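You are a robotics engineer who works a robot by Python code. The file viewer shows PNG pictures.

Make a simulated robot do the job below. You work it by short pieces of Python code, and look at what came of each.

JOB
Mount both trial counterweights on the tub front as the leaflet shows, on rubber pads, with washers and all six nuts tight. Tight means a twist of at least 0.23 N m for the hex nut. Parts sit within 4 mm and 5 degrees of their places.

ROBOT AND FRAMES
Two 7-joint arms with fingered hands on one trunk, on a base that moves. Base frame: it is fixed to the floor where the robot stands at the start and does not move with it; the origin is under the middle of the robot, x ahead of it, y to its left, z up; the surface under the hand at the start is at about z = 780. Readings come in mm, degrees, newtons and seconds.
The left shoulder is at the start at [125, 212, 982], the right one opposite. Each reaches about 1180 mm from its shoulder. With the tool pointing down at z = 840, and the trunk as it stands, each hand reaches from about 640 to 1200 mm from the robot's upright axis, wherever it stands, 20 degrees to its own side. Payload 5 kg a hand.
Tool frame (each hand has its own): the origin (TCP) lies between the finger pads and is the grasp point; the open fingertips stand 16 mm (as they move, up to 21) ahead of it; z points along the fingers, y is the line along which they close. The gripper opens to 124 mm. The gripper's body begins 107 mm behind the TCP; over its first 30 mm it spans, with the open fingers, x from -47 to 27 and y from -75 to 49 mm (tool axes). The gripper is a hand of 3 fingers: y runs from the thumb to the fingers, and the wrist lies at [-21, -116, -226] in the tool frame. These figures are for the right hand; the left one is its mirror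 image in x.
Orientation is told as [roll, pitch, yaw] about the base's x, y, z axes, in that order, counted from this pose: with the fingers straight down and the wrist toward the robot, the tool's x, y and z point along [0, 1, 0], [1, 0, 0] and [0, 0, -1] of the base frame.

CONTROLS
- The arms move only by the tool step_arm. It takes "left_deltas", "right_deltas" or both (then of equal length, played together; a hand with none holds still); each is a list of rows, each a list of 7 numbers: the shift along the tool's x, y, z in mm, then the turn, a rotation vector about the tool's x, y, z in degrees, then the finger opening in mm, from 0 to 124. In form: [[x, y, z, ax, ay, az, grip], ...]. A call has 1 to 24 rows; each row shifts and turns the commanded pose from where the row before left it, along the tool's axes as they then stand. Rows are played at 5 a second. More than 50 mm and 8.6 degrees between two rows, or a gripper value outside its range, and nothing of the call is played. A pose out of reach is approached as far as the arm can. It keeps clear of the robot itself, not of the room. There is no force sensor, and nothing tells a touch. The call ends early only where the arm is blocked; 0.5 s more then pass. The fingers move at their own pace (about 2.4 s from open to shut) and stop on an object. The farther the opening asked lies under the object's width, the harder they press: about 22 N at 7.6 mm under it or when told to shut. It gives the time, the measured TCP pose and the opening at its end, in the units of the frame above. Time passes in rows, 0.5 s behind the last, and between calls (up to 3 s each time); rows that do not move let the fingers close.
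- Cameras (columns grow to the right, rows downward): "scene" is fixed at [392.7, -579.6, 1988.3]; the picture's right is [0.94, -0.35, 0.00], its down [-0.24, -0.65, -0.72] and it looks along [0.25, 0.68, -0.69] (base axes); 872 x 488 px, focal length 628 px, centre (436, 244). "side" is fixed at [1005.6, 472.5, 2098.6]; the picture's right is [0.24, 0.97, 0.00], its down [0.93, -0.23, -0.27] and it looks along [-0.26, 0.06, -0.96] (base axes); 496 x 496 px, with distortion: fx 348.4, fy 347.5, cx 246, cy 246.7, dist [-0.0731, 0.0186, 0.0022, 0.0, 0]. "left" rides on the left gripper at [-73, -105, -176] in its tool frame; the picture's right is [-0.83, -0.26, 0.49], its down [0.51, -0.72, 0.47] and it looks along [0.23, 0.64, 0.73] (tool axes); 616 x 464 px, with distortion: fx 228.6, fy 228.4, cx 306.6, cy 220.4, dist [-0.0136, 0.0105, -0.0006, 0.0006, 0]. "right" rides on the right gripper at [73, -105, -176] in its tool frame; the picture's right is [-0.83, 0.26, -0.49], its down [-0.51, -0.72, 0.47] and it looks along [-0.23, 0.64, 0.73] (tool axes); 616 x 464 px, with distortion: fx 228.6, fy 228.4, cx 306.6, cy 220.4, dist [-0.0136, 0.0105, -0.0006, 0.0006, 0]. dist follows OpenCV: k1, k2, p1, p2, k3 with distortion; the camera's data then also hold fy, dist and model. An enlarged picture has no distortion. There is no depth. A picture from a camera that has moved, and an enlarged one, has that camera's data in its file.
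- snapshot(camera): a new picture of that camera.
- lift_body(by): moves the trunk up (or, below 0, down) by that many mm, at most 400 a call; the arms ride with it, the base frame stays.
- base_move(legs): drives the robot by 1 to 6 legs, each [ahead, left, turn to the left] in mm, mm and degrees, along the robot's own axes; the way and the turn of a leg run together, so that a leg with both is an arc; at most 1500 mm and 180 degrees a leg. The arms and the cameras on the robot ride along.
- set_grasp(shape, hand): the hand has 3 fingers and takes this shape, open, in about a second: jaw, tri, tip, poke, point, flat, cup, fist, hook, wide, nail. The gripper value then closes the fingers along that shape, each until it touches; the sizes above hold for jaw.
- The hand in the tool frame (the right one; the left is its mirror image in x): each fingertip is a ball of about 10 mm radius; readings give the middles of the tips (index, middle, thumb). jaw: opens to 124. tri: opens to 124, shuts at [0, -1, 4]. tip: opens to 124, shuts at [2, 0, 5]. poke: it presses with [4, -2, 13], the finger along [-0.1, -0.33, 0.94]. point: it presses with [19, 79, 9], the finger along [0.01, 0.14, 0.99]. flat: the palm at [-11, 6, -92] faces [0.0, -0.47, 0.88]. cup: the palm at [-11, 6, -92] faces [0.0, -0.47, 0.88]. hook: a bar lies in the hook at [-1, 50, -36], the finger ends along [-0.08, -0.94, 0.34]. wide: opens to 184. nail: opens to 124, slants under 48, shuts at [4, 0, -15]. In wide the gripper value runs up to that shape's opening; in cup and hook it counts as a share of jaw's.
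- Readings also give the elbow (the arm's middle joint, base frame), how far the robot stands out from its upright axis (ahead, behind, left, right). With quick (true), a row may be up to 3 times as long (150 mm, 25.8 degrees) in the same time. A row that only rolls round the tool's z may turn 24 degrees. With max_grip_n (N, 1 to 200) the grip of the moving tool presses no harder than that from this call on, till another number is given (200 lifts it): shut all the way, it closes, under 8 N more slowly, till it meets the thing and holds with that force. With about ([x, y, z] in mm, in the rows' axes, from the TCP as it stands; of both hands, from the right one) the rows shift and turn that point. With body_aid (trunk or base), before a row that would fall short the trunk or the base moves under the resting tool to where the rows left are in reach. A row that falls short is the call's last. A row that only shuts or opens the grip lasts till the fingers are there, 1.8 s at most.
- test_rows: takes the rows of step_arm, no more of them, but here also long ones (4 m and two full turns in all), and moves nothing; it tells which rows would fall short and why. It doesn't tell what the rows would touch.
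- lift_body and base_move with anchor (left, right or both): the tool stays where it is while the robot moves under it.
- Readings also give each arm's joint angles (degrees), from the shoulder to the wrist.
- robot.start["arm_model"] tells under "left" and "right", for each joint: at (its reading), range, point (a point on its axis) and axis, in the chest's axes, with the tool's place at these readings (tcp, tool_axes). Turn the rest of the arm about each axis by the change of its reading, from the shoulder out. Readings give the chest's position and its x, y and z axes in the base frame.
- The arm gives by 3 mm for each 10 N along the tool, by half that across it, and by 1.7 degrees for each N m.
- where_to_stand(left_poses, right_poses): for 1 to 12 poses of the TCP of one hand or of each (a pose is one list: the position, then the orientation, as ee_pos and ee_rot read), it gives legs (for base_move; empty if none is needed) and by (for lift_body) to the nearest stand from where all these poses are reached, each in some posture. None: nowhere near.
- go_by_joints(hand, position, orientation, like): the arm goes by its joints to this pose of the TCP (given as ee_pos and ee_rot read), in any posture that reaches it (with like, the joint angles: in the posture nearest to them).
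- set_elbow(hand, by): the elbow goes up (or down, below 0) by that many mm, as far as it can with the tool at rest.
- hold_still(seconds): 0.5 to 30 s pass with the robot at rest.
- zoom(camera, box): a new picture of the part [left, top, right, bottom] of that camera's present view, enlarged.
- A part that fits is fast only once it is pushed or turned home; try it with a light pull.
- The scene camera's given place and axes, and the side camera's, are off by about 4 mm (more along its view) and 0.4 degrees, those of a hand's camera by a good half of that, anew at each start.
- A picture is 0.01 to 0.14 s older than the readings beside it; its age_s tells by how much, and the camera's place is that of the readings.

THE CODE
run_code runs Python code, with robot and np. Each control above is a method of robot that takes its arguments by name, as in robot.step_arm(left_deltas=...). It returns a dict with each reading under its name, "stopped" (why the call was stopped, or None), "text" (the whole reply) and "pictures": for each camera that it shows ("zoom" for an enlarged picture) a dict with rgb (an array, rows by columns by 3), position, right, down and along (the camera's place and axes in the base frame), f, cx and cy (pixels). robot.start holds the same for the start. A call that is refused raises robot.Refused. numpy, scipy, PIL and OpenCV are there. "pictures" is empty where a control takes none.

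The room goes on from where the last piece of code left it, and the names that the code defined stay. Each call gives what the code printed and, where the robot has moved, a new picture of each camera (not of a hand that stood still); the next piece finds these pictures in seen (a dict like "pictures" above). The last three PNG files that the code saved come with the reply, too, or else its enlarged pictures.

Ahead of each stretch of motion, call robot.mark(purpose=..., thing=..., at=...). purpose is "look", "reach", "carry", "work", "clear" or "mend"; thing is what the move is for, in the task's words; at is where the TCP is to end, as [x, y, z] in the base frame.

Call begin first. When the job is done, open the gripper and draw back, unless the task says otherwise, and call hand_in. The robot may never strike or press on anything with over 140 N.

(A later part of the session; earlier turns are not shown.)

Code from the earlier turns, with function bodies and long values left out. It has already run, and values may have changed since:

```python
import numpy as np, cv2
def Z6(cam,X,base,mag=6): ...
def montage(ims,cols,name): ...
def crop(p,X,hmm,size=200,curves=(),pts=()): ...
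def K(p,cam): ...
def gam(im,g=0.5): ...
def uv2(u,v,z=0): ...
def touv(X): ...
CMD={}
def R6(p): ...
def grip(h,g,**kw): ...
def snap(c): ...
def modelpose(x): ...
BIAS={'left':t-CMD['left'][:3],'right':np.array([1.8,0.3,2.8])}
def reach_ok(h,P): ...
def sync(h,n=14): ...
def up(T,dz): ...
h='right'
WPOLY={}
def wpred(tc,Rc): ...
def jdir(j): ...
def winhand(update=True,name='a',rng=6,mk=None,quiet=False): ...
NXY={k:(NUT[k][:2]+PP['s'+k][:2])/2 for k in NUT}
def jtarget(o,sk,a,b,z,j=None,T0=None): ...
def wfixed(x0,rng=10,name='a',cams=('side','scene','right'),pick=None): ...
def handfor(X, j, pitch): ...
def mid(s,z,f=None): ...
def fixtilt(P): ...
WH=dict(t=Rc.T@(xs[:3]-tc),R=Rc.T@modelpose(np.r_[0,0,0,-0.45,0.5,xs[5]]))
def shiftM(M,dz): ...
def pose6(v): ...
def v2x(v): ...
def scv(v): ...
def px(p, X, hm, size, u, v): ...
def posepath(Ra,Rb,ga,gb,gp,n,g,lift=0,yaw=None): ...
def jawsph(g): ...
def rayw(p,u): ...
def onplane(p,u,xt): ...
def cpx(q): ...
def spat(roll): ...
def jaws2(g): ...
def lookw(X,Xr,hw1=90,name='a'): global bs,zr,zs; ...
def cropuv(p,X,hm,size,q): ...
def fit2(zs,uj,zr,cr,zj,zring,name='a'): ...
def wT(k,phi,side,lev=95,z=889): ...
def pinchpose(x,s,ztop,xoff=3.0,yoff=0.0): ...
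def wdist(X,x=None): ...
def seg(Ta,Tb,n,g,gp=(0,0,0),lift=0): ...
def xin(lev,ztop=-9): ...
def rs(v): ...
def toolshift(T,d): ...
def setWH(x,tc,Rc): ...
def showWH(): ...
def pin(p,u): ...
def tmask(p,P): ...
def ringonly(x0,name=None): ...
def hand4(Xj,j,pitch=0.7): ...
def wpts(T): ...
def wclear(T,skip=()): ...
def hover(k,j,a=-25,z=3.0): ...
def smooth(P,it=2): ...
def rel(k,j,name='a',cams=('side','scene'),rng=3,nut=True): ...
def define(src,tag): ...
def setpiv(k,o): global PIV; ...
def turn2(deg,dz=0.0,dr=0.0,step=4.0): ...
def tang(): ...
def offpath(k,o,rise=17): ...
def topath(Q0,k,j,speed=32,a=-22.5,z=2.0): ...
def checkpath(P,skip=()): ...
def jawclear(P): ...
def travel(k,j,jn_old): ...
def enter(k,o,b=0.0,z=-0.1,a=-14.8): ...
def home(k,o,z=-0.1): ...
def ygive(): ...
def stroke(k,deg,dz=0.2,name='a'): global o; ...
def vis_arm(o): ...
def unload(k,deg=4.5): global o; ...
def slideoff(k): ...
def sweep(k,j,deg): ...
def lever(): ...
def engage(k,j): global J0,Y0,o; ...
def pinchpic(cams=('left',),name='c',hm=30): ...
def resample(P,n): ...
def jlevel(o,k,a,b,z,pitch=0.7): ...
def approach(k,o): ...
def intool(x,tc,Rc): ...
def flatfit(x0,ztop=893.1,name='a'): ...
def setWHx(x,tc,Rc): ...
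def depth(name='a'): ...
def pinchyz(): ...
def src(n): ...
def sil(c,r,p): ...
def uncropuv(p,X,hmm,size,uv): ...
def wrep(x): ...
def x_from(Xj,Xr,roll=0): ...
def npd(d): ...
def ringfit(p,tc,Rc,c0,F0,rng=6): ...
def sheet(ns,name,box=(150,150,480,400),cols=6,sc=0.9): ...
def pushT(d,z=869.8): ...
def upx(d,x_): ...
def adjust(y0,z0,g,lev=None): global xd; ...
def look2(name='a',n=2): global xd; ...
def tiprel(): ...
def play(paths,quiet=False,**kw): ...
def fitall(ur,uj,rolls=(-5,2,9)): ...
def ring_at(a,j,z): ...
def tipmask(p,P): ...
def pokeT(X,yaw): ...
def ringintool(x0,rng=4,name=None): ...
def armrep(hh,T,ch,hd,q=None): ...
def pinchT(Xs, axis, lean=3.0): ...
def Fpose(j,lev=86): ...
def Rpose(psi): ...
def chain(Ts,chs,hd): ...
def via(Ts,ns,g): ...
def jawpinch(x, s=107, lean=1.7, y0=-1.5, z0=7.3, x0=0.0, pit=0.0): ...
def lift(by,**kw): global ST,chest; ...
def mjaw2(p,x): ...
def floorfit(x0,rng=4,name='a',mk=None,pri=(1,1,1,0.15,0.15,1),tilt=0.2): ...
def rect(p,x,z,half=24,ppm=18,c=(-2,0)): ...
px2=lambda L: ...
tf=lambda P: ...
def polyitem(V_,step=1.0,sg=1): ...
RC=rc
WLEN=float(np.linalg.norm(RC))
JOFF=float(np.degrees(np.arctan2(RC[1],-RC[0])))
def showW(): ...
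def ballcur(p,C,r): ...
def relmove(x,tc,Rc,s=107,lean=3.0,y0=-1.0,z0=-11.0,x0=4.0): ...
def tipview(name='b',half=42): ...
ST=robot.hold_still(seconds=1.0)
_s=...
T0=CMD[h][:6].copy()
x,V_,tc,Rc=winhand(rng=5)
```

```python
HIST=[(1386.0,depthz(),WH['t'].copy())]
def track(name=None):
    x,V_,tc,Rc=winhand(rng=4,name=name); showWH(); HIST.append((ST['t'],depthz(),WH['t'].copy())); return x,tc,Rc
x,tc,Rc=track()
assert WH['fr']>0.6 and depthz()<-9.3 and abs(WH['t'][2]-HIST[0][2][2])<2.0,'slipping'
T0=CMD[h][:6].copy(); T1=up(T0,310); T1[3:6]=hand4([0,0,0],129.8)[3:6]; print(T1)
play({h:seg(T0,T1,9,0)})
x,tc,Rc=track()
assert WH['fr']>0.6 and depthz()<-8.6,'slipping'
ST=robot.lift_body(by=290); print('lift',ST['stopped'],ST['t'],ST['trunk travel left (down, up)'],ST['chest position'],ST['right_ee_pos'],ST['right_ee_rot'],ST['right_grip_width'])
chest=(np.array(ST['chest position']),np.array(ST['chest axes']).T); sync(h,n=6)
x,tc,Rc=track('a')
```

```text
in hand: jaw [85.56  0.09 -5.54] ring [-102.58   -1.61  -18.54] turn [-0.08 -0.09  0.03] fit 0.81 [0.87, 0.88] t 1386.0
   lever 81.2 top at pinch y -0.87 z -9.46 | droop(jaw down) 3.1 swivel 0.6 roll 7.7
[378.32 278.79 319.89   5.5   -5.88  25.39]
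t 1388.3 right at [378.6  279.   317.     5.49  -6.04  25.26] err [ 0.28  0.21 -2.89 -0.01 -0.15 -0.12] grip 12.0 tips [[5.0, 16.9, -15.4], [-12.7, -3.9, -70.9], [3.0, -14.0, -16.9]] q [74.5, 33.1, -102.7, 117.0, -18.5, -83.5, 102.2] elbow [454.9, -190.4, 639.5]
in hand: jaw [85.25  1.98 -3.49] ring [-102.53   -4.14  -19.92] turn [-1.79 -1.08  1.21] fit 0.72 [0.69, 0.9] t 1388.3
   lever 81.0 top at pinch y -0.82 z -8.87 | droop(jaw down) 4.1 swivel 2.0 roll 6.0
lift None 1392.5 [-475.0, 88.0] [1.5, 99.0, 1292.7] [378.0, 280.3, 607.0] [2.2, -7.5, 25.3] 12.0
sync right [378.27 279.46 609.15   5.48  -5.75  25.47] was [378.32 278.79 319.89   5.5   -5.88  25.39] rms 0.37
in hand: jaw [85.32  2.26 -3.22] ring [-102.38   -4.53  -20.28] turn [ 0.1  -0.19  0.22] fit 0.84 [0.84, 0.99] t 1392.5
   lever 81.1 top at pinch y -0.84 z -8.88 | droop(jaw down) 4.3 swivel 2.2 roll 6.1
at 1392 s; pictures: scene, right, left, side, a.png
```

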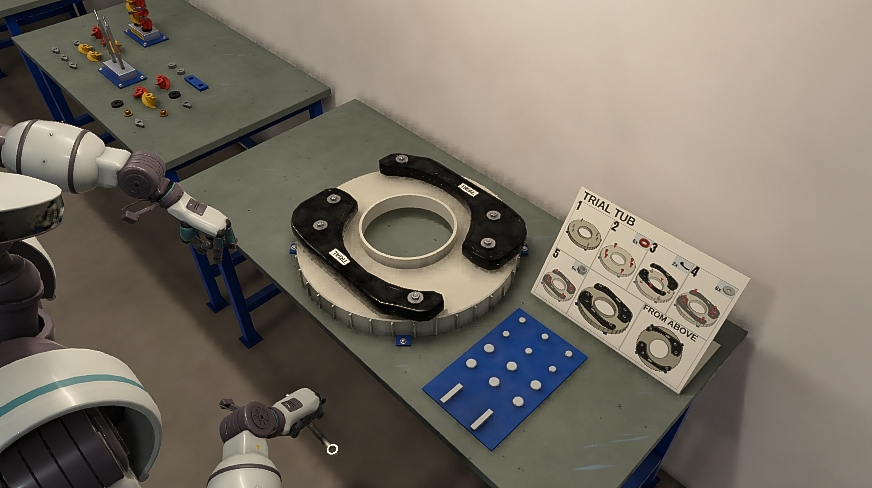

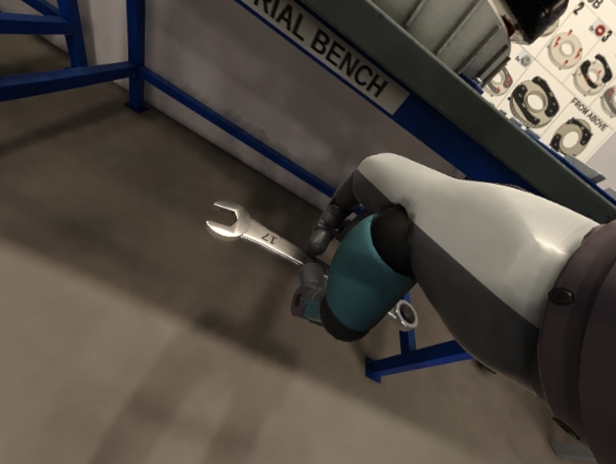

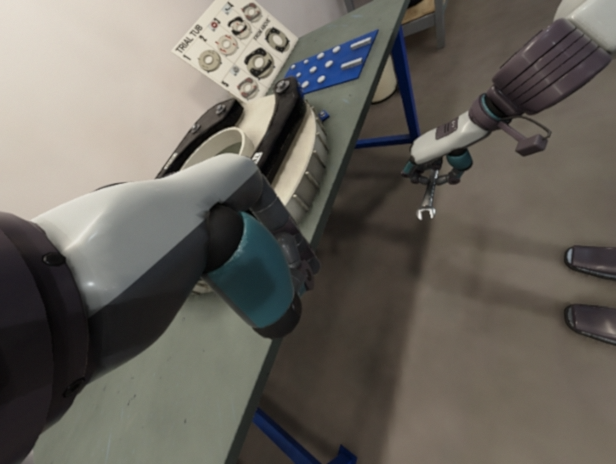

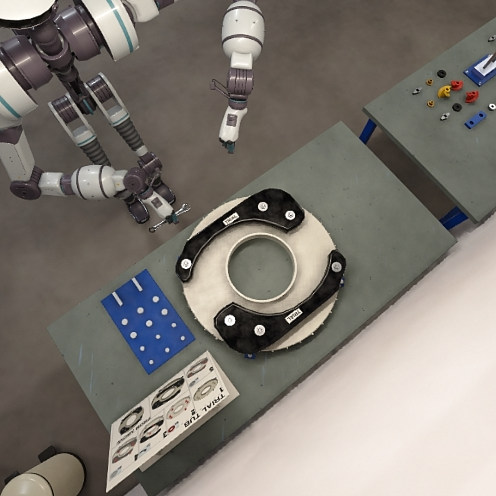

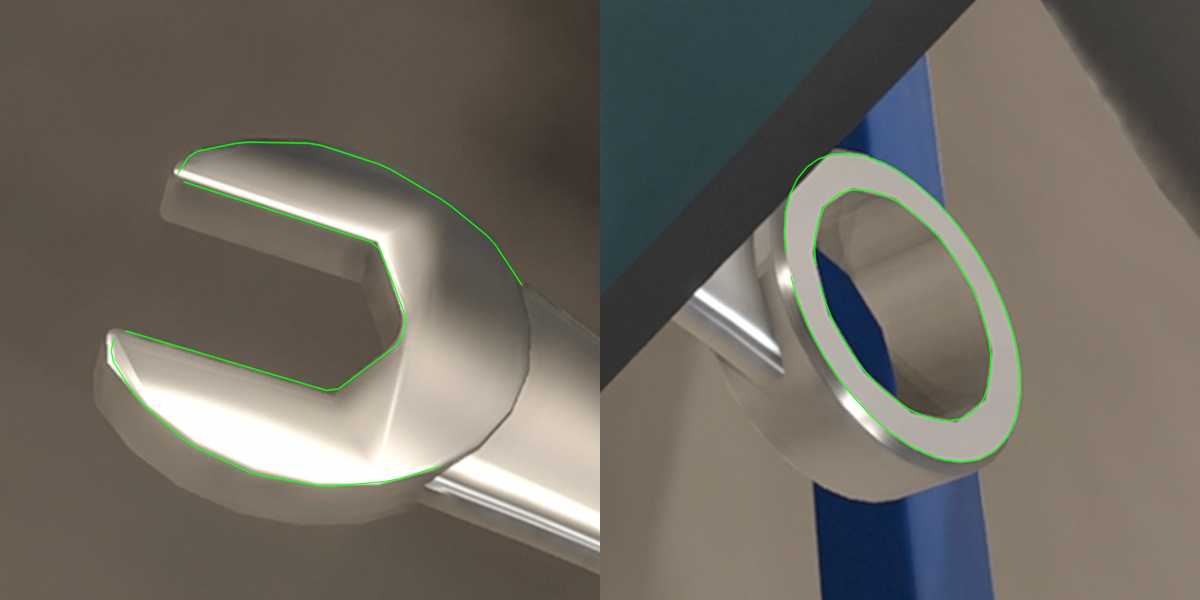

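```python
def pose_at(Xp,axis,pitch=0.5): return hand4(np.array(Xp,float)+81*jdir(axis),axis+JOFF,pitch)
from scipy.interpolate import PchipInterpolator
def wpath(way,step=36,ang=6.5,ease=True):
    # way: rows of (x,y,z of the pinch, axis); the wrench is kept level
    W=np.array(way,float); d=np.maximum(np.linalg.norm(np.diff(W[:,:3],axis=0),axis=1)/step,np.abs(np.diff(W[:,3]))/ang); s=np.r_[0,np.cumsum(d)]
    f=PchipInterpolator(s,W); n=int(np.ceil(s[-1]))+2; w=np.ones(n); w[0]=w[-1]=0.35; w[1]=w[-2]=0.75
    return [f(v) for v in np.r_[0,np.cumsum(w)]/w.sum()*s[-1]]
def pinch_of(T): 
    x=wpred(T[:3]+BIAS[h],R6(T)); ax=x[5]-JOFF; return np.r_[x[:3]+modelpose(x)@np.r_[RC*81/WLEN,0],ax]
jF=234.5
def hv(a,z):
    Xj=np.r_[NXY['F'],899.3+z]+a*jdir(jF); return np.r_[Xj-81*jdir(jF-JOFF),jF-JOFF]
w0=pinch_of(CMD[h][:6]); print(w0)
W=wpath([w0,np.r_[uv2(485,40,830),148],np.r_[uv2(570,15,940),176],np.r_[uv2(760,45,950),205],hv(-31,16)],step=39,ang=7)
W+=[hv(-27,7),hv(-24,2.5)]
P=np.array([np.r_[pose_at(w[:3],w[3]),0] for w in W]); P[0,:6]=CMD[h][:6]
print(len(P)); print(np.c_[[touv(p) for p in P],P[:,2],P[:,5]].round(0).tolist()); print(np.linalg.norm(np.diff(P[:,:3],axis=0),axis=1).max(),np.abs(np.diff(P[:,5])).max())
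assert len(P)<=25
reach_ok(h,P)
robot.mark(purpose='carry',thing='wrench to hex nut',at=[float(v) for v in P[-1,:3].round(0)])
play({h:P})
o=rel('F',jF,name='a',rng=4)
```

```text
[374.05 282.69 618.92 112.95]
23
[[459.0, 102.0, 609.0, 25.0], [458.0, 97.0, 624.0, 27.0], [457.0, 87.0, 654.0, 31.0], [458.0, 74.0, 692.0, 37.0], [463.0, 61.0, 728.0, 43.0], [470.0, 51.0, 762.0, 49.0], [480.0, 42.0, 795.0, 55.0], [491.0, 37.0, 826.0, 61.0], [507.0, 31.0, 859.0, 68.0], [527.0, 26.0, 892.0, 75.0], [550.0, 20.0, 918.0, 82.0], [575.0, 14.0, 931.0, 88.0], [605.0, 13.0, 934.0, 95.0], [641.0, 18.0, 937.0, 100.0], [681.0, 27.0, 939.0, 106.0], [722.0, 37.0, 940.0, 112.0], [760.0, 46.0, 941.0, 117.0], [796.0, 53.0, 937.0, 122.0], [831.0, 61.0, 924.0, 127.0], [856.0, 67.0, 912.0, 130.0], [868.0, 70.0, 906.0, 132.0], [865.0, 68.0, 897.0, 132.0], [862.0, 67.0, 893.0, 132.0]]
42.05655721556939 6.968581612594548
t 1397.4 right at [760.2  410.3  894.6    2.11   6.67 131.59] err [-1.11  0.16  1.99 -0.07 -0.01 -0.04] grip 11.4 tips [[4.8, 17.2, -14.4], [-12.7, -3.9, -70.9], [1.2, -14.6, -16.6]] q [92.1, 8.2, -55.5, 33.7, 96.1, -91.2, -87.8] elbow [535.1, 52.7, 1135.9]
in hand: jaw [84.38 -0.78 -4.59] ring [-103.77   -1.    -17.53] turn [ 2.    1.29 -1.84] fit 0.70 [0.78, 0.8] t 1397.4
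   lever 80.0 top at pinch y -1.10 z -8.43 | droop(jaw down) 3.0 swivel 0.2 roll 8.0
   right jaw 1.00 1.00 nut 0.96 0.81 nut off [0.51 0.38] ang 205.2 rel a -23.02 b 1.84 z 3.74
   side jaw 0.90 0.67 nut 0.91 0.80 nut off [-0.    0.23] ang 204.4 rel a -23.35 b 2.67 z 3.28
   scene no jaw 0.56 0.45
F: along -23.12 lateral 2.90 top 4.57 | jaw dir -123.49 nut dir 235.22 | tilt [-1.9 -0.9] res 2.4 d [ 0.2  -0.72  0.83]
at 1397 s; pictures: scene, right, side, a.png
```

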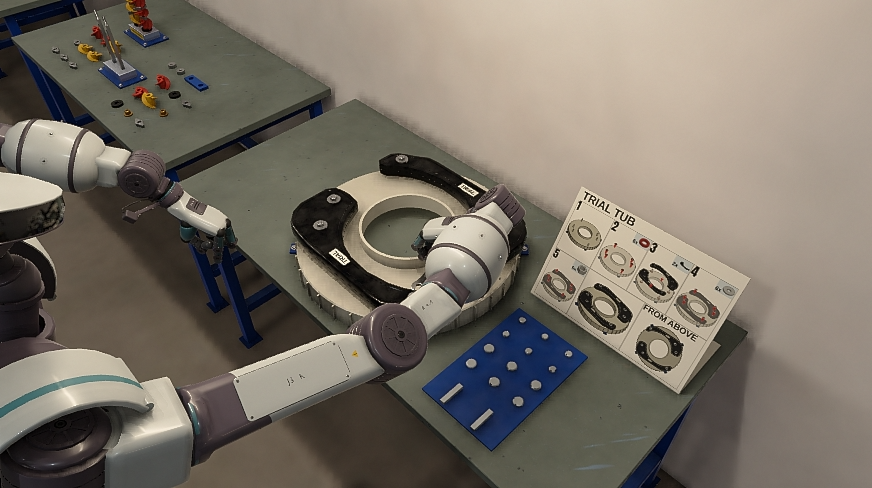

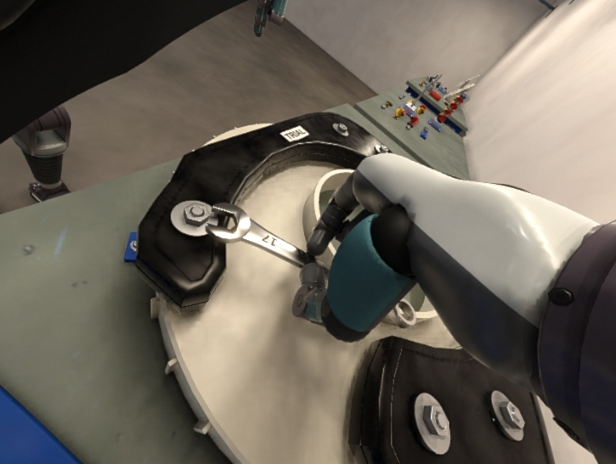

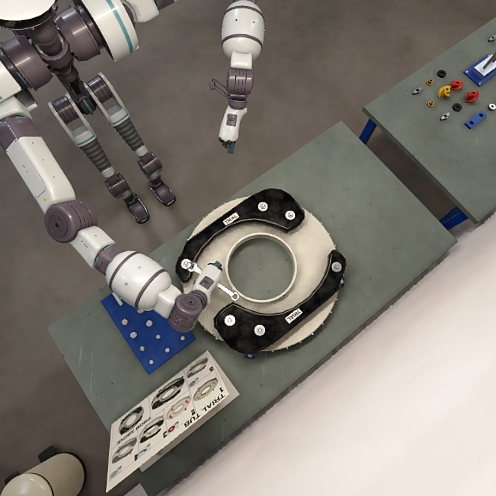

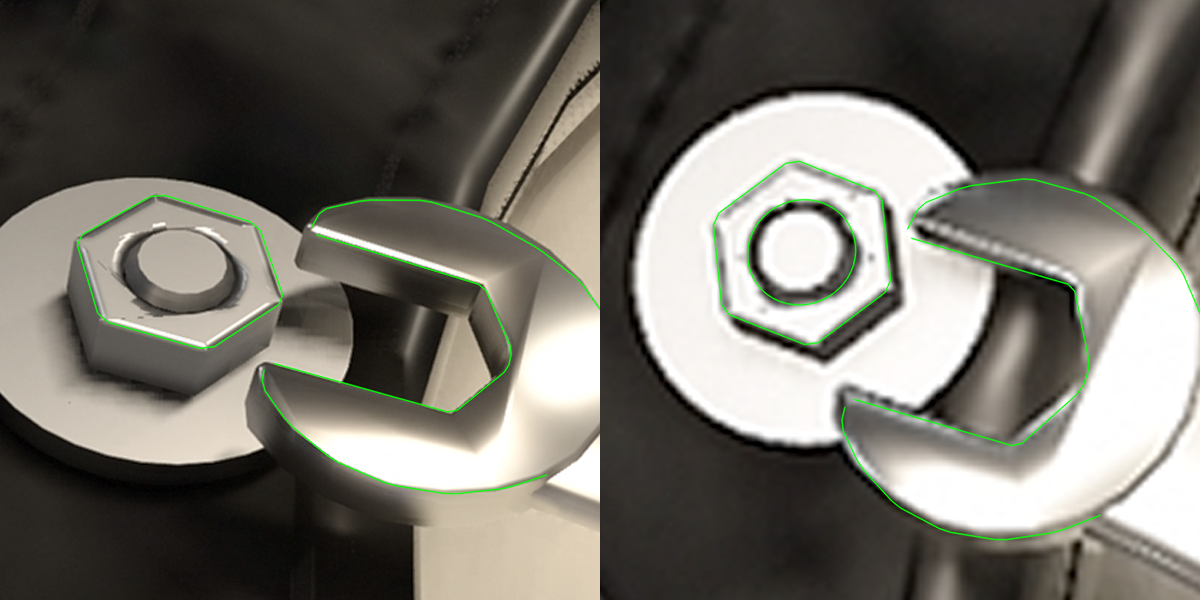

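```python
_rel0=rel
def rel(k,j,**kw):
    o=_rel0(k,j,**kw); o['j']=o['jn']+((o['j']-o['jn']+180)%360-180); return o
o['j']+=360; o['X']=o['X']-0.3*jdir(jF+90)-[0,0,0.4]; o['jn']=235.0
T1=jlevel(o,'F',-19.8,0,0.3); print((T1-CMD[h][:6]).round(2)); assert np.abs(T1-CMD[h][:6]).max()<12
robot.mark(purpose='work',thing='hex nut',at=[float(v) for v in jtarget(o,'F',-2,0,0)[:3].round(0)])
play({h:seg(CMD[h],T1,3,0,gp=WH['t'])})
o=rel('F',jF,name='a',cams=('side',),rng=3)
```

```text
[-2.54 -2.58 -1.99  2.42  0.21 -1.38]
t 1398.4 right at [759.9  408.4  891.7    4.76   6.76 130.25] err [ 1.13  0.84  1.08  0.16 -0.13 -0.01] grip 10.7 tips [[5.6, 16.2, -13.3], [-12.7, -3.9, -70.9], [3.2, -15.3, -15.6]] q [90.1, 10.2, -53.9, 37.5, 96.9, -89.4, -86.8] elbow [531.7, 34.4, 1120.1]
in hand: jaw [84.68  0.01 -4.49] ring [-103.43   -2.56  -17.71] turn [-0.55 -0.09  0.68] fit 0.70 [0.81, 0.86] t 1398.4
   lever 80.3 top at pinch y -1.30 z -8.46 | droop(jaw down) 3.1 swivel 0.9 roll 7.4
   right jaw 1.00 1.00 nut 0.91 0.70 nut off [0.91 0.01] ang 205.6 rel a -20.37 b -1.26 z -1.78
   side jaw 0.89 0.69 nut 0.91 0.74 nut off [-0.23  0.15] ang 204.7 rel a -20.90 b -0.46 z -2.25
F: along -20.53 lateral -0.21 top -1.20 | jaw dir -125.57 nut dir 235.62 | tilt [ 1.  -0.2] res 2.9 d [-0.3  -0.26  0.58]
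at 1398 s; pictures: scene, right, side, a.png
```

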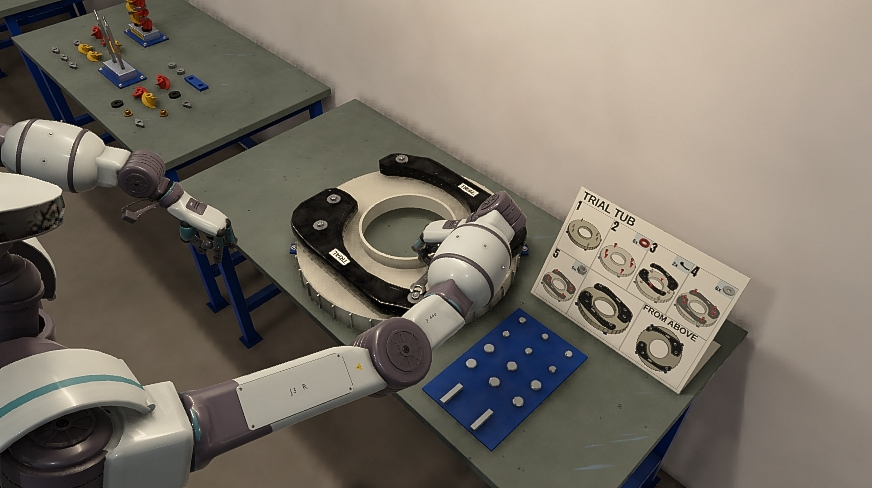

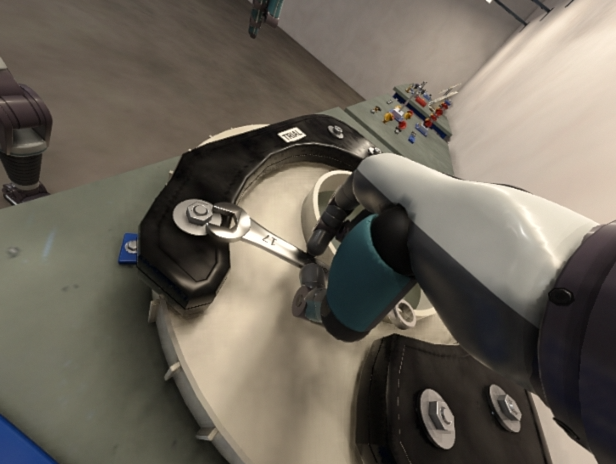

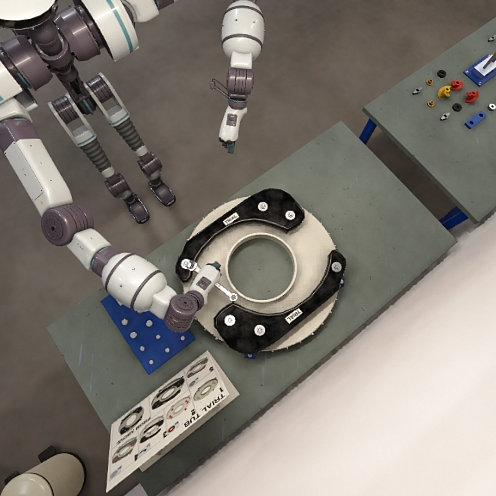

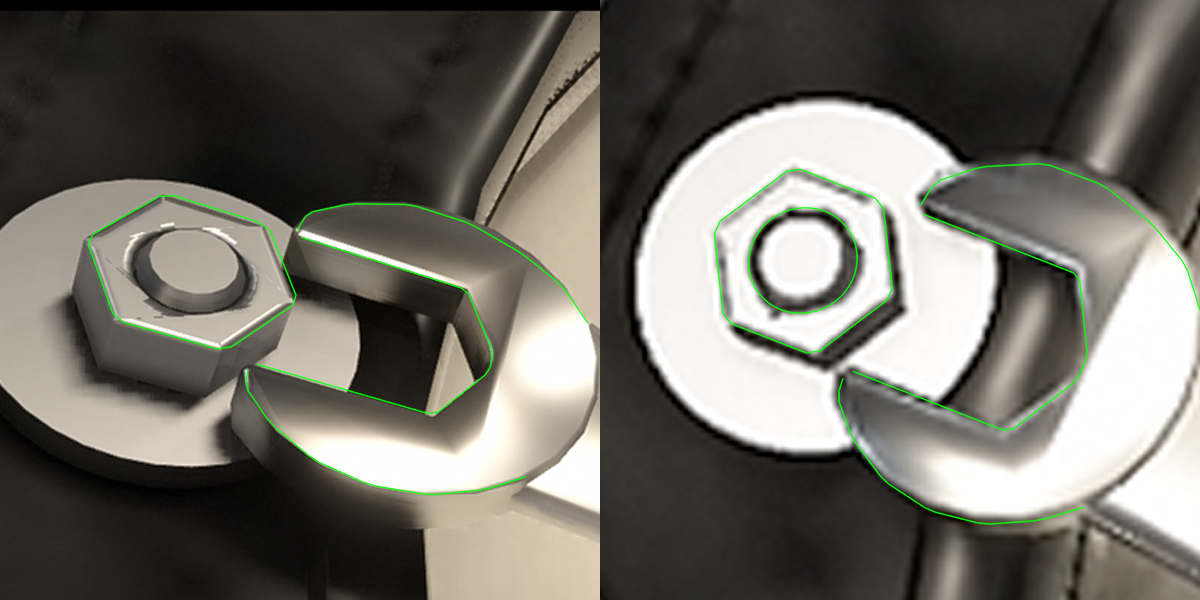

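```python
o['jn']=235.3; L0_=lever()
enter('F',o,0.1,0.1); o=rel('F',jF,name='b',cams=('side',))
assert -16.5<o['a']<-12.8 and abs(o['b'])<1.1 and abs(lever()-L0_)<0.8,'caught'
home('F',o); o=rel('F',jF,name='a',cams=('side','scene'))
```

```text
t 1399.7 right at [755.9  402.5  892.6    4.75   7.03 131.06] err [ 0.88 -1.09  0.68  0.15  0.15 -0.07] grip 10.6 tips [[5.3, 15.6, -15.2], [-12.7, -3.9, -70.9], [2.0, -15.2, -16.4]] q [89.6, 11.1, -53.8, 39.4, 96.9, -90.0, -86.4] elbow [532.1, 27.6, 1117.7]
in hand: jaw [82.61  0.94 -3.25] ring [-105.26   -5.59  -18.48] turn [ 0.71 -0.59  1.26] fit 0.71 [0.74, 0.85] t 1399.7
   lever 78.3 top at pinch y -2.01 z -7.95 | droop(jaw down) 3.7 swivel 2.1 roll 8.2
   right jaw 1.00 1.00 nut 0.85 0.67 nut off [-0.03  0.61] ang 205.9 rel a -16.11 b 0.00 z -0.98
   side jaw 0.85 0.59 nut 0.91 0.81 nut off [-0.22  0.11] ang 205.0 rel a -17.34 b 0.30 z -1.66
F: along -16.45 lateral 0.28 top -1.40 | jaw dir -126.15 nut dir 235.88 | tilt [ 0.7 -1. ] res 4.4 d [ 0.13 -0.25 -0.42]
Traceback (most recent call last):
  File "code551", line 3, in <module>
    assert -16.5<o['a']<-12.8 and abs(o['b'])<1.1 and abs(lever()-L0_)<0.8,'caught'
           ^^^^^^^^^^^^^^^^^^^^^^^^^^^^^^^^^^^^^^^^^^^^^^^^^^^^^^^^^^^^^^^
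AssertionError: caught
at 1400 s; pictures: scene, right, side, b.png
```

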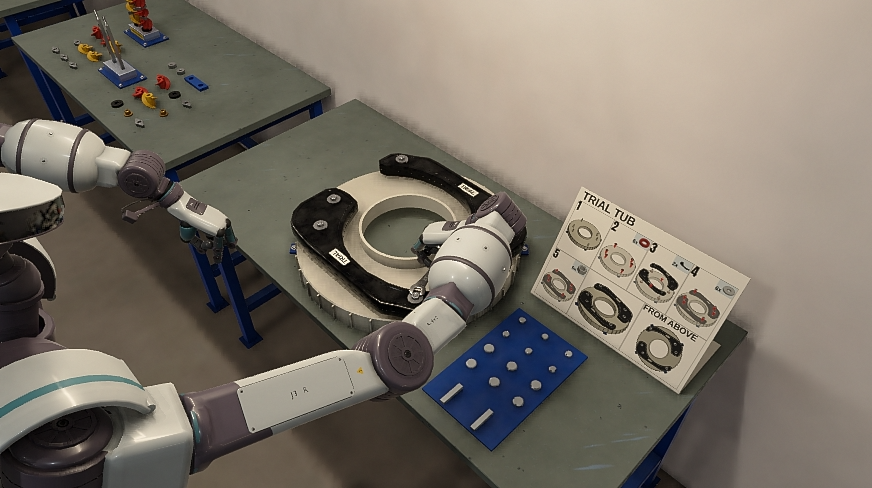

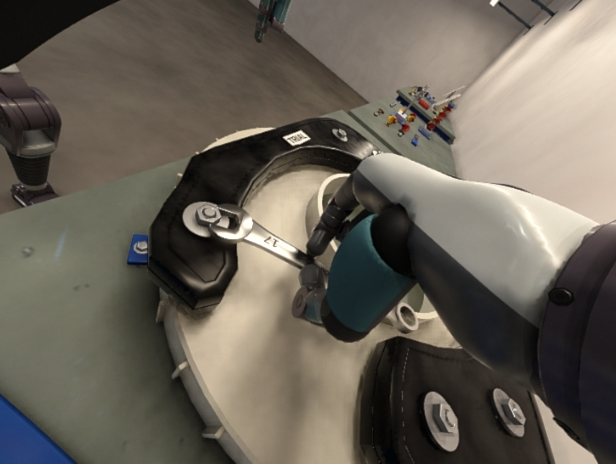

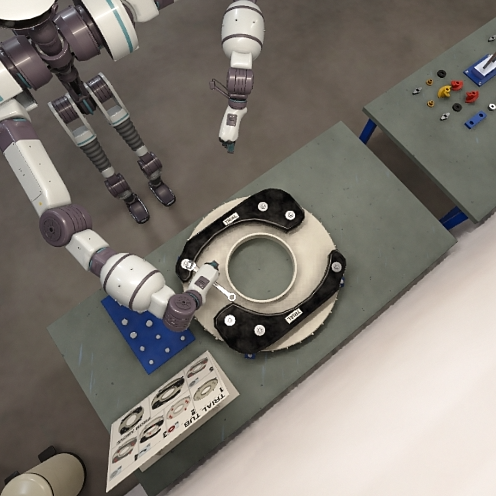

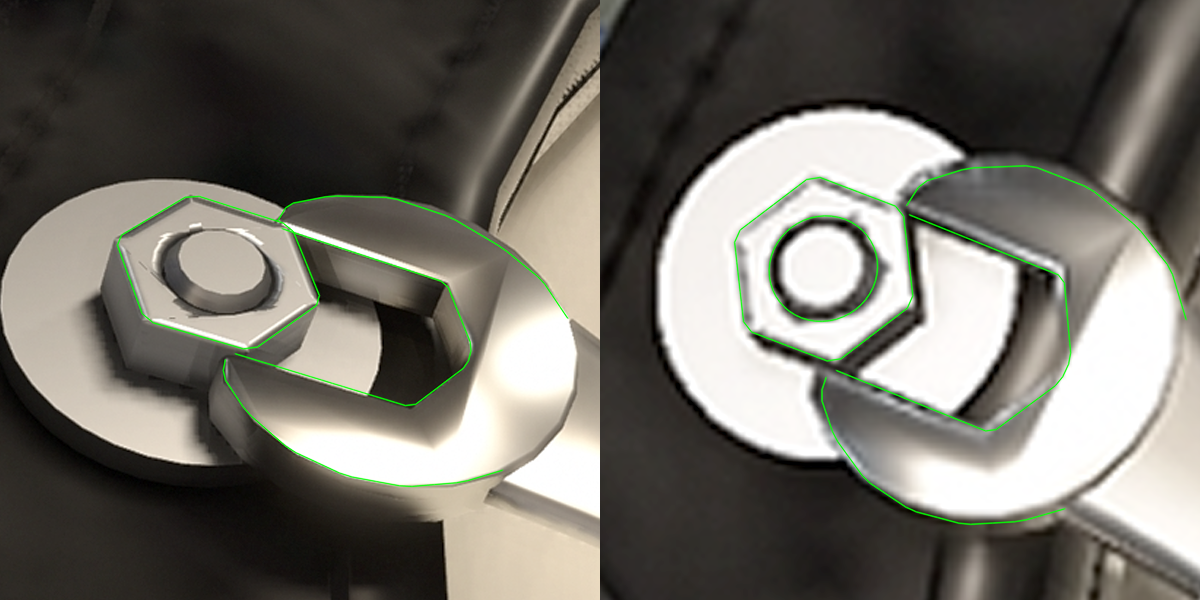

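```python
o['jn']=235.4; L0_=lever(); a0=o['a']; b0=o['b']; z0=o['z']
robot.mark(purpose='mend',thing='wrench jaw on hex nut',at=[float(v) for v in jtarget(o,'F',-2,0,0)[:3].round(0)])
Q=[CMD[h].copy()]+[np.r_[jtarget(o,'F',a0+da,b0+db,z0+dz,j=o['j']+(o['jn']-o['j'])*f),0] for da,db,dz,f in ((-1.6,-0.3,0.3,0.3),(-1.8,-1.0,0.8,1),(-1.0,-1.0,0.8,1),(0.1,-1.0,0.8,1))]
print((np.array(Q)-CMD[h]).round(2))
play({h:np.array(Q)}); o=rel('F',jF,name='a',cams=('side',))
```

```text
[[ 0.    0.    0.    0.    0.    0.    0.  ]
 [ 0.33  1.92  0.3   0.    0.    0.47  0.  ]
 [-1.19  3.67  0.8   0.    0.    1.55  0.  ]
 [-1.64  3.01  0.8   0.    0.    1.55  0.  ]
 [-2.26  2.1   0.8   0.    0.    1.55  0.  ]]
t 1400.7 right at [752.7  404.8  893.5    4.57   7.01 132.45] err [-0.05 -0.89  0.78 -0.03  0.12 -0.23] grip 10.5 tips [[5.3, 15.6, -15.2], [-12.7, -3.9, -70.9], [3.2, -14.6, -16.4]] q [89.9, 10.5, -53.9, 38.7, 96.9, -90.9, -87.5] elbow [532.9, 32.4, 1118.4]
in hand: jaw [82.98 -0.04 -3.31] ring [-105.     -3.97  -18.03] turn [ 0.46  0.17 -0.76] fit 0.74 [0.77, 0.97] t 1400.7
   lever 78.7 top at pinch y -1.93 z -7.82 | droop(jaw down) 3.6 swivel 1.3 roll 8.6
   right jaw 1.00 1.00 nut 0.84 0.70 nut off [1.33 0.22] ang 205.0 rel a -16.11 b -0.71 z 0.26
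   side no jaw 0.89 0.49
F: along -16.09 lateral -0.22 top 0.69 | jaw dir -123.96 nut dir 234.97 | tilt [ 0.4 -1.3] res 0.7 d [-1.05 -0.45  0.42]
at 1401 s; pictures: scene, side, a.png
```

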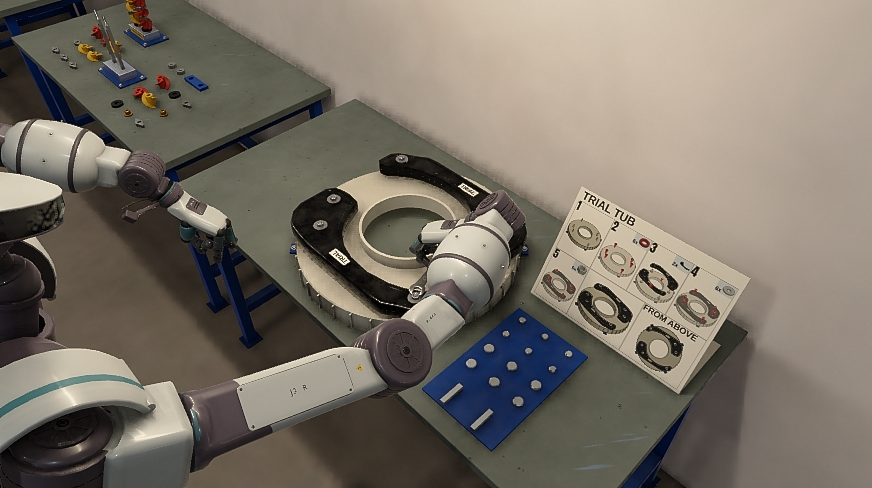

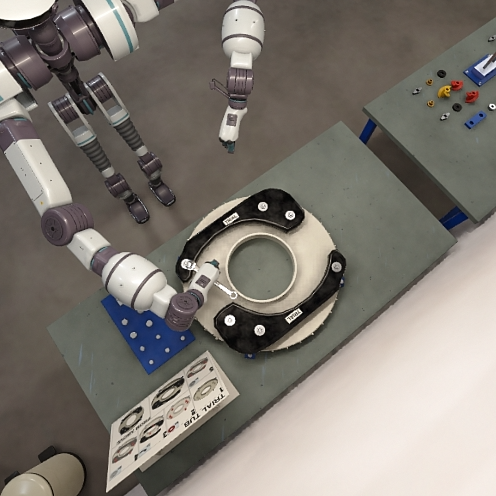

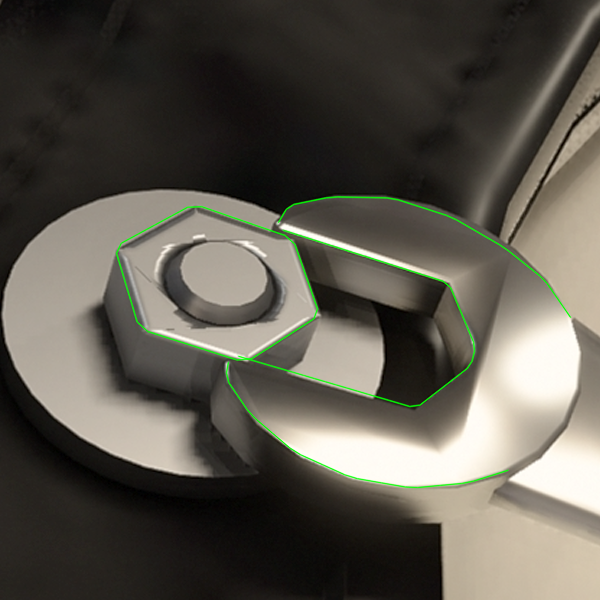

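```python
L0_=lever(); a0=o['a']
robot.mark(purpose='work',thing='hex nut',at=[float(v) for v in jtarget(o,'F',-2,0,0)[:3].round(0)])
T1=jtarget(o,'F',a0+2.6,o['b']+0.1,o['z']-0.3,j=o['j']-0.5)
play({h:seg(CMD[h],T1,2,0)}); o=rel('F',jF,name='b',cams=())
assert o['a']>a0+1.6 and abs(lever()-L0_)<0.6,'caught'
T1=jtarget(o,'F',-2.2,o['b']*0.5-0.1,0.2,j=o['j']); play({h:seg(CMD[h],T1,5,0)})
o=rel('F',jF,name='a',cams=('side',))
```

```text
t 1401.5 right at [751.7  402.3  892.5    4.61   6.83 132.04] err [-0.13 -0.66  0.08  0.01 -0.05 -0.14] grip 11.0 tips [[5.3, 13.8, -15.2], [-12.7, -3.9, -70.9], [3.2, -14.6, -16.4]] q [90.3, 11.9, -55.9, 40.8, 99.1, -89.7, -86.2] elbow [539.0, 20.0, 1116.7]
in hand: jaw [82.95 -0.01 -3.35] ring [-105.03   -4.17  -17.91] turn [-0.41  0.04  0.04] fit 0.71 [0.79, 0.96] t 1401.5
   lever 78.6 top at pinch y -1.98 z -7.79 | droop(jaw down) 3.5 swivel 1.4 roll 8.2
   right jaw 1.00 1.00 nut 0.88 0.67 nut off [ 0.36 -0.15] ang 205.8 rel a -13.19 b -0.76 z -0.77
F: along -13.18 lateral -0.31 top -0.59 | jaw dir -124.45 nut dir 235.80 | tilt [ 0.6 -0.9] res 0.2 d [-0.24  0.05  0.18]
t 1402.9 right at [746.1  392.7  892.8    4.61   6.83 132.04] err [ 0.4  -1.15 -0.41  0.01 -0.05 -0.14] grip 0.2 tips [[6.2, 9.1, -13.5], [-13.6, -3.9, -57.4], [3.5, -7.5, -17.3]] q [89.2, 13.8, -55.6, 44.6, 99.1, -89.6, -84.6] elbow [541.4, 3.8, 1106.6]
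in hand: jaw [85.13 -0.04 -2.08] ring [-102.41   -1.72  -21.91] turn [ 5.23 -1.53 -0.27] fit 0.31 [0.48, 0.17] t 1402.9
   lever 78.6 top at pinch y -1.98 z -7.79 | droop(jaw down) 3.5 swivel 1.4 roll 8.2
   right jaw 1.00 1.00 nut 0.86 0.72 nut off [-0.38  0.31] ang -156.0 rel a -0.11 b -0.45 z -0.57
   side jaw 0.67 0.52 nut 0.91 0.70 nut off [0.   0.19] ang -156.7 rel a 0.16 b 0.31 z -0.57
F: along -0.06 lateral 0.39 top 0.42 | jaw dir -124.15 nut dir 234.01 | tilt [-2.2 -5.6] res 0.7 d [ 1.04 -0.84  0.99]
at 1403 s; pictures: scene, right, side, b.png, a.png
```

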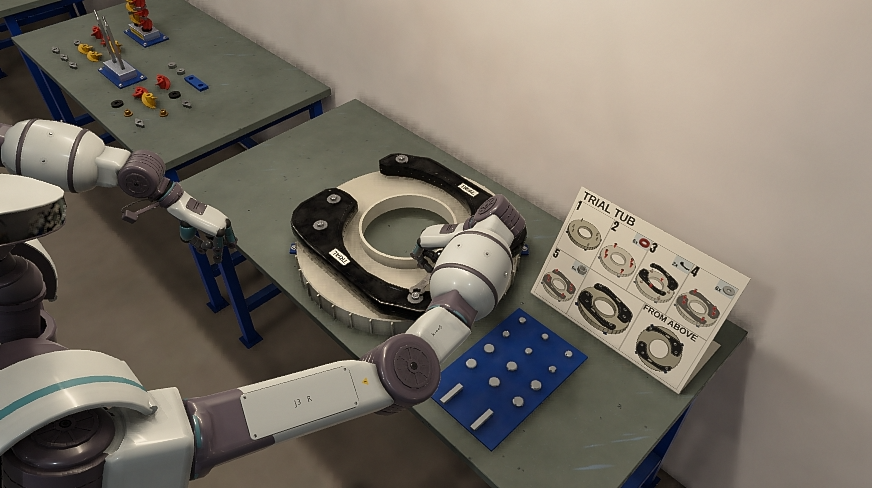

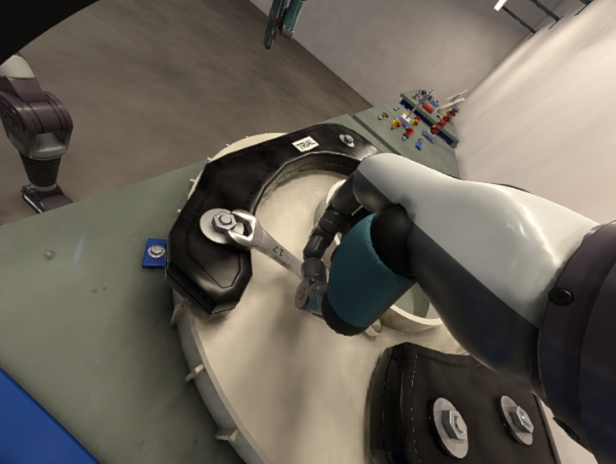

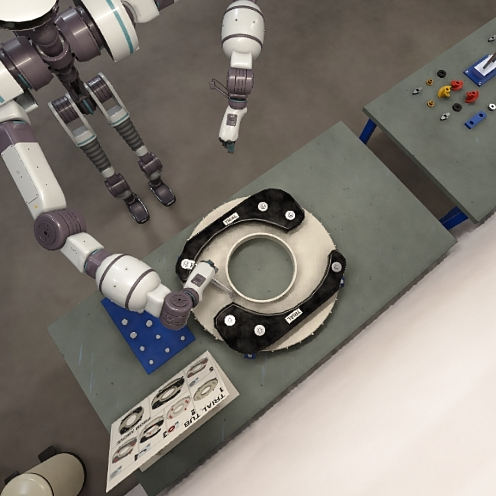

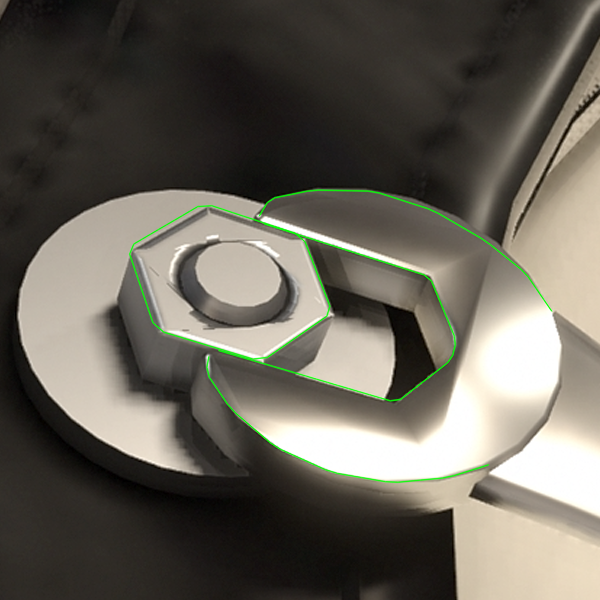

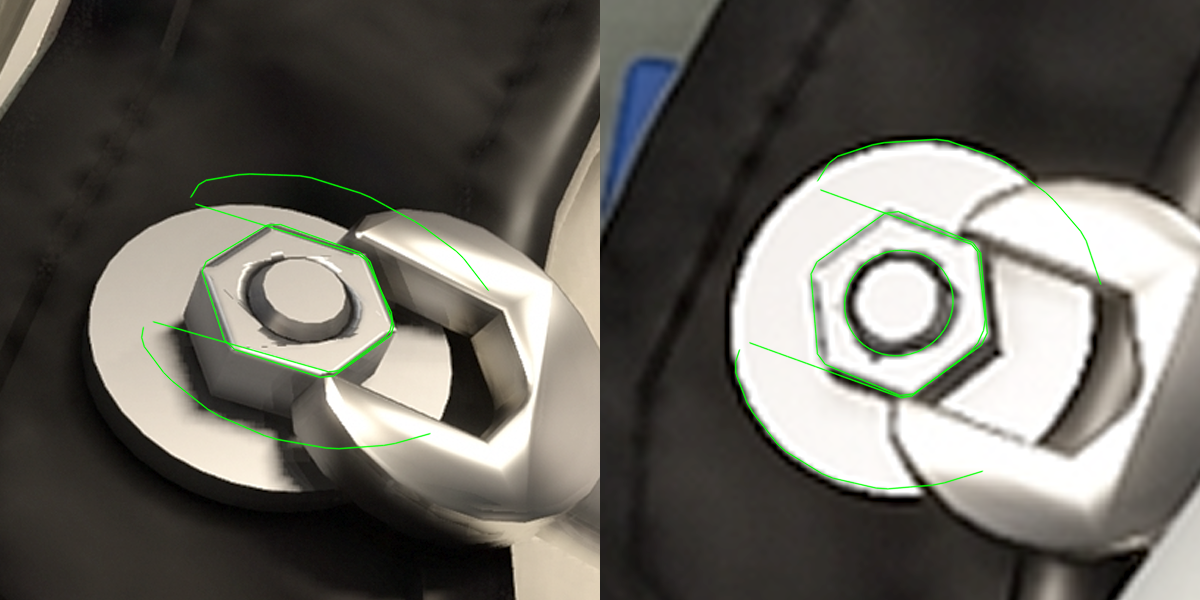

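```python
ims=[]
Xc=np.r_[NXY['F']+90*jdir(40)[:2],868]
for c_,mg in (('right',1.6),('side',4),('scene',5),('left',4)):
    p_=K(Z6(c_,Xc,K(snap(c_),c_),mg),c_); ims.append(gam(crop(p_,Xc,125,800,[])[0],0.7))
montage(ims,2,'a'); print(CMD[h],ST['right_fingertips'])
```

```text
[745.7  393.85 893.21   4.6    6.89 132.18   0.  ] [[6.2, 9.1, -13.5], [-13.6, -3.9, -57.4], [3.5, -7.5, -17.3]]
at 1403 s; pictures: a.png
```

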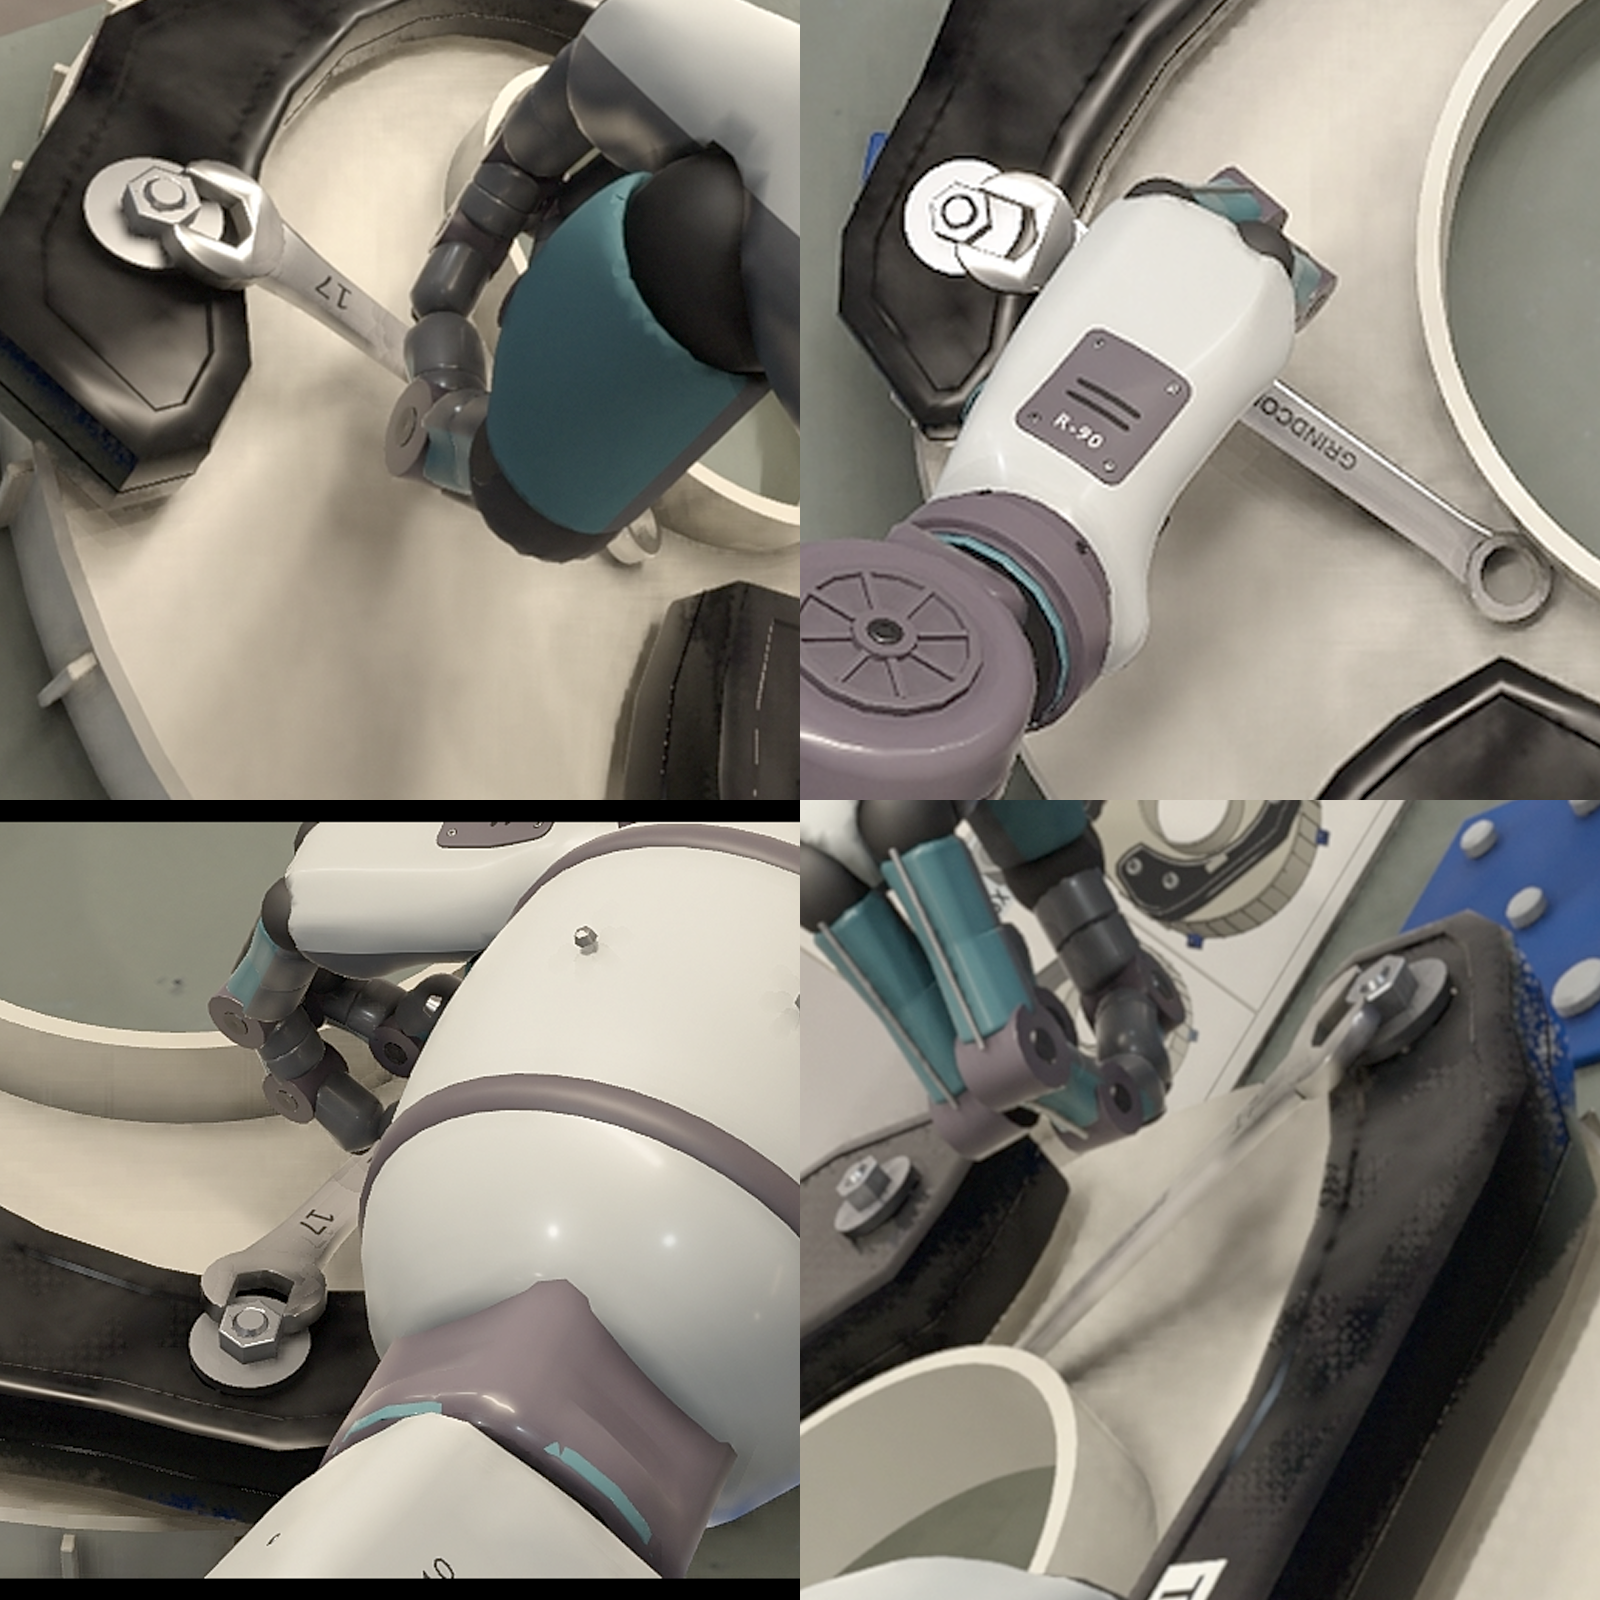

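```python
def tri(cams):
    A=np.zeros((3,3)); b=np.zeros(3)
    for p,X in cams:
        v=X-p['position']; v/=np.linalg.norm(v); M=np.eye(3)-np.outer(v,v); A+=M; b+=M@p['position']
    return np.linalg.solve(A,b)
Xj0=np.r_[NXY['F']-17.0*jdir(233)[:2],898.0]
Xr0=np.r_[Xj0[:2]+182*jdir(38)[:2],852.5]
x0=x_from(Xj0,Xr0); x0[5]+=JOFF-14.2; print(x0)
x,tc,Rc=wfixed(x0,rng=8,name='a',cams=('side','scene','right'))
d_=WPOLY['near']-NXY['F']; print(np.c_[np.degrees(np.arctan2(d_[:,1],d_[:,0])),np.linalg.norm(d_,axis=1)][np.linalg.norm(d_,axis=1)<110].round(0).tolist())
```

```text
[ 692.43  349.27  898.     -9.19   11.76 -126.71]
   side jaw 0.83 [-1.3 -0.5  0.4]
   side ring 0.6 [-4.9  7.7  0.6]
   scene jaw 0.89 [-1.7 -0.2 -0.7]
   scene ring 0.03 [ 5.7 -7.1 -4.2]
   right jaw 0.79 [-0.1 -0.6 -0.3]
   right ring 0.32 [-8.5 -0.9 -3.3]
wrench [ 690.83  349.76  897.5   -13.1     7.83 -122.85] ring [828.4  470.85 852.99] fit 0.74 in tool jaw [69.2  3.5 -0.9] ring [-115.6   -4.2   35.7]
[[156.0, 100.0], [167.0, 80.0], [-176.0, 46.0], [-93.0, 36.0], [-64.0, 47.0], [-20.0, 68.0], [-5.0, 65.0], [10.0, 54.0], [32.0, 34.0], [93.0, 37.0], [119.0, 81.0]]
at 1403 s; pictures: a.png
```

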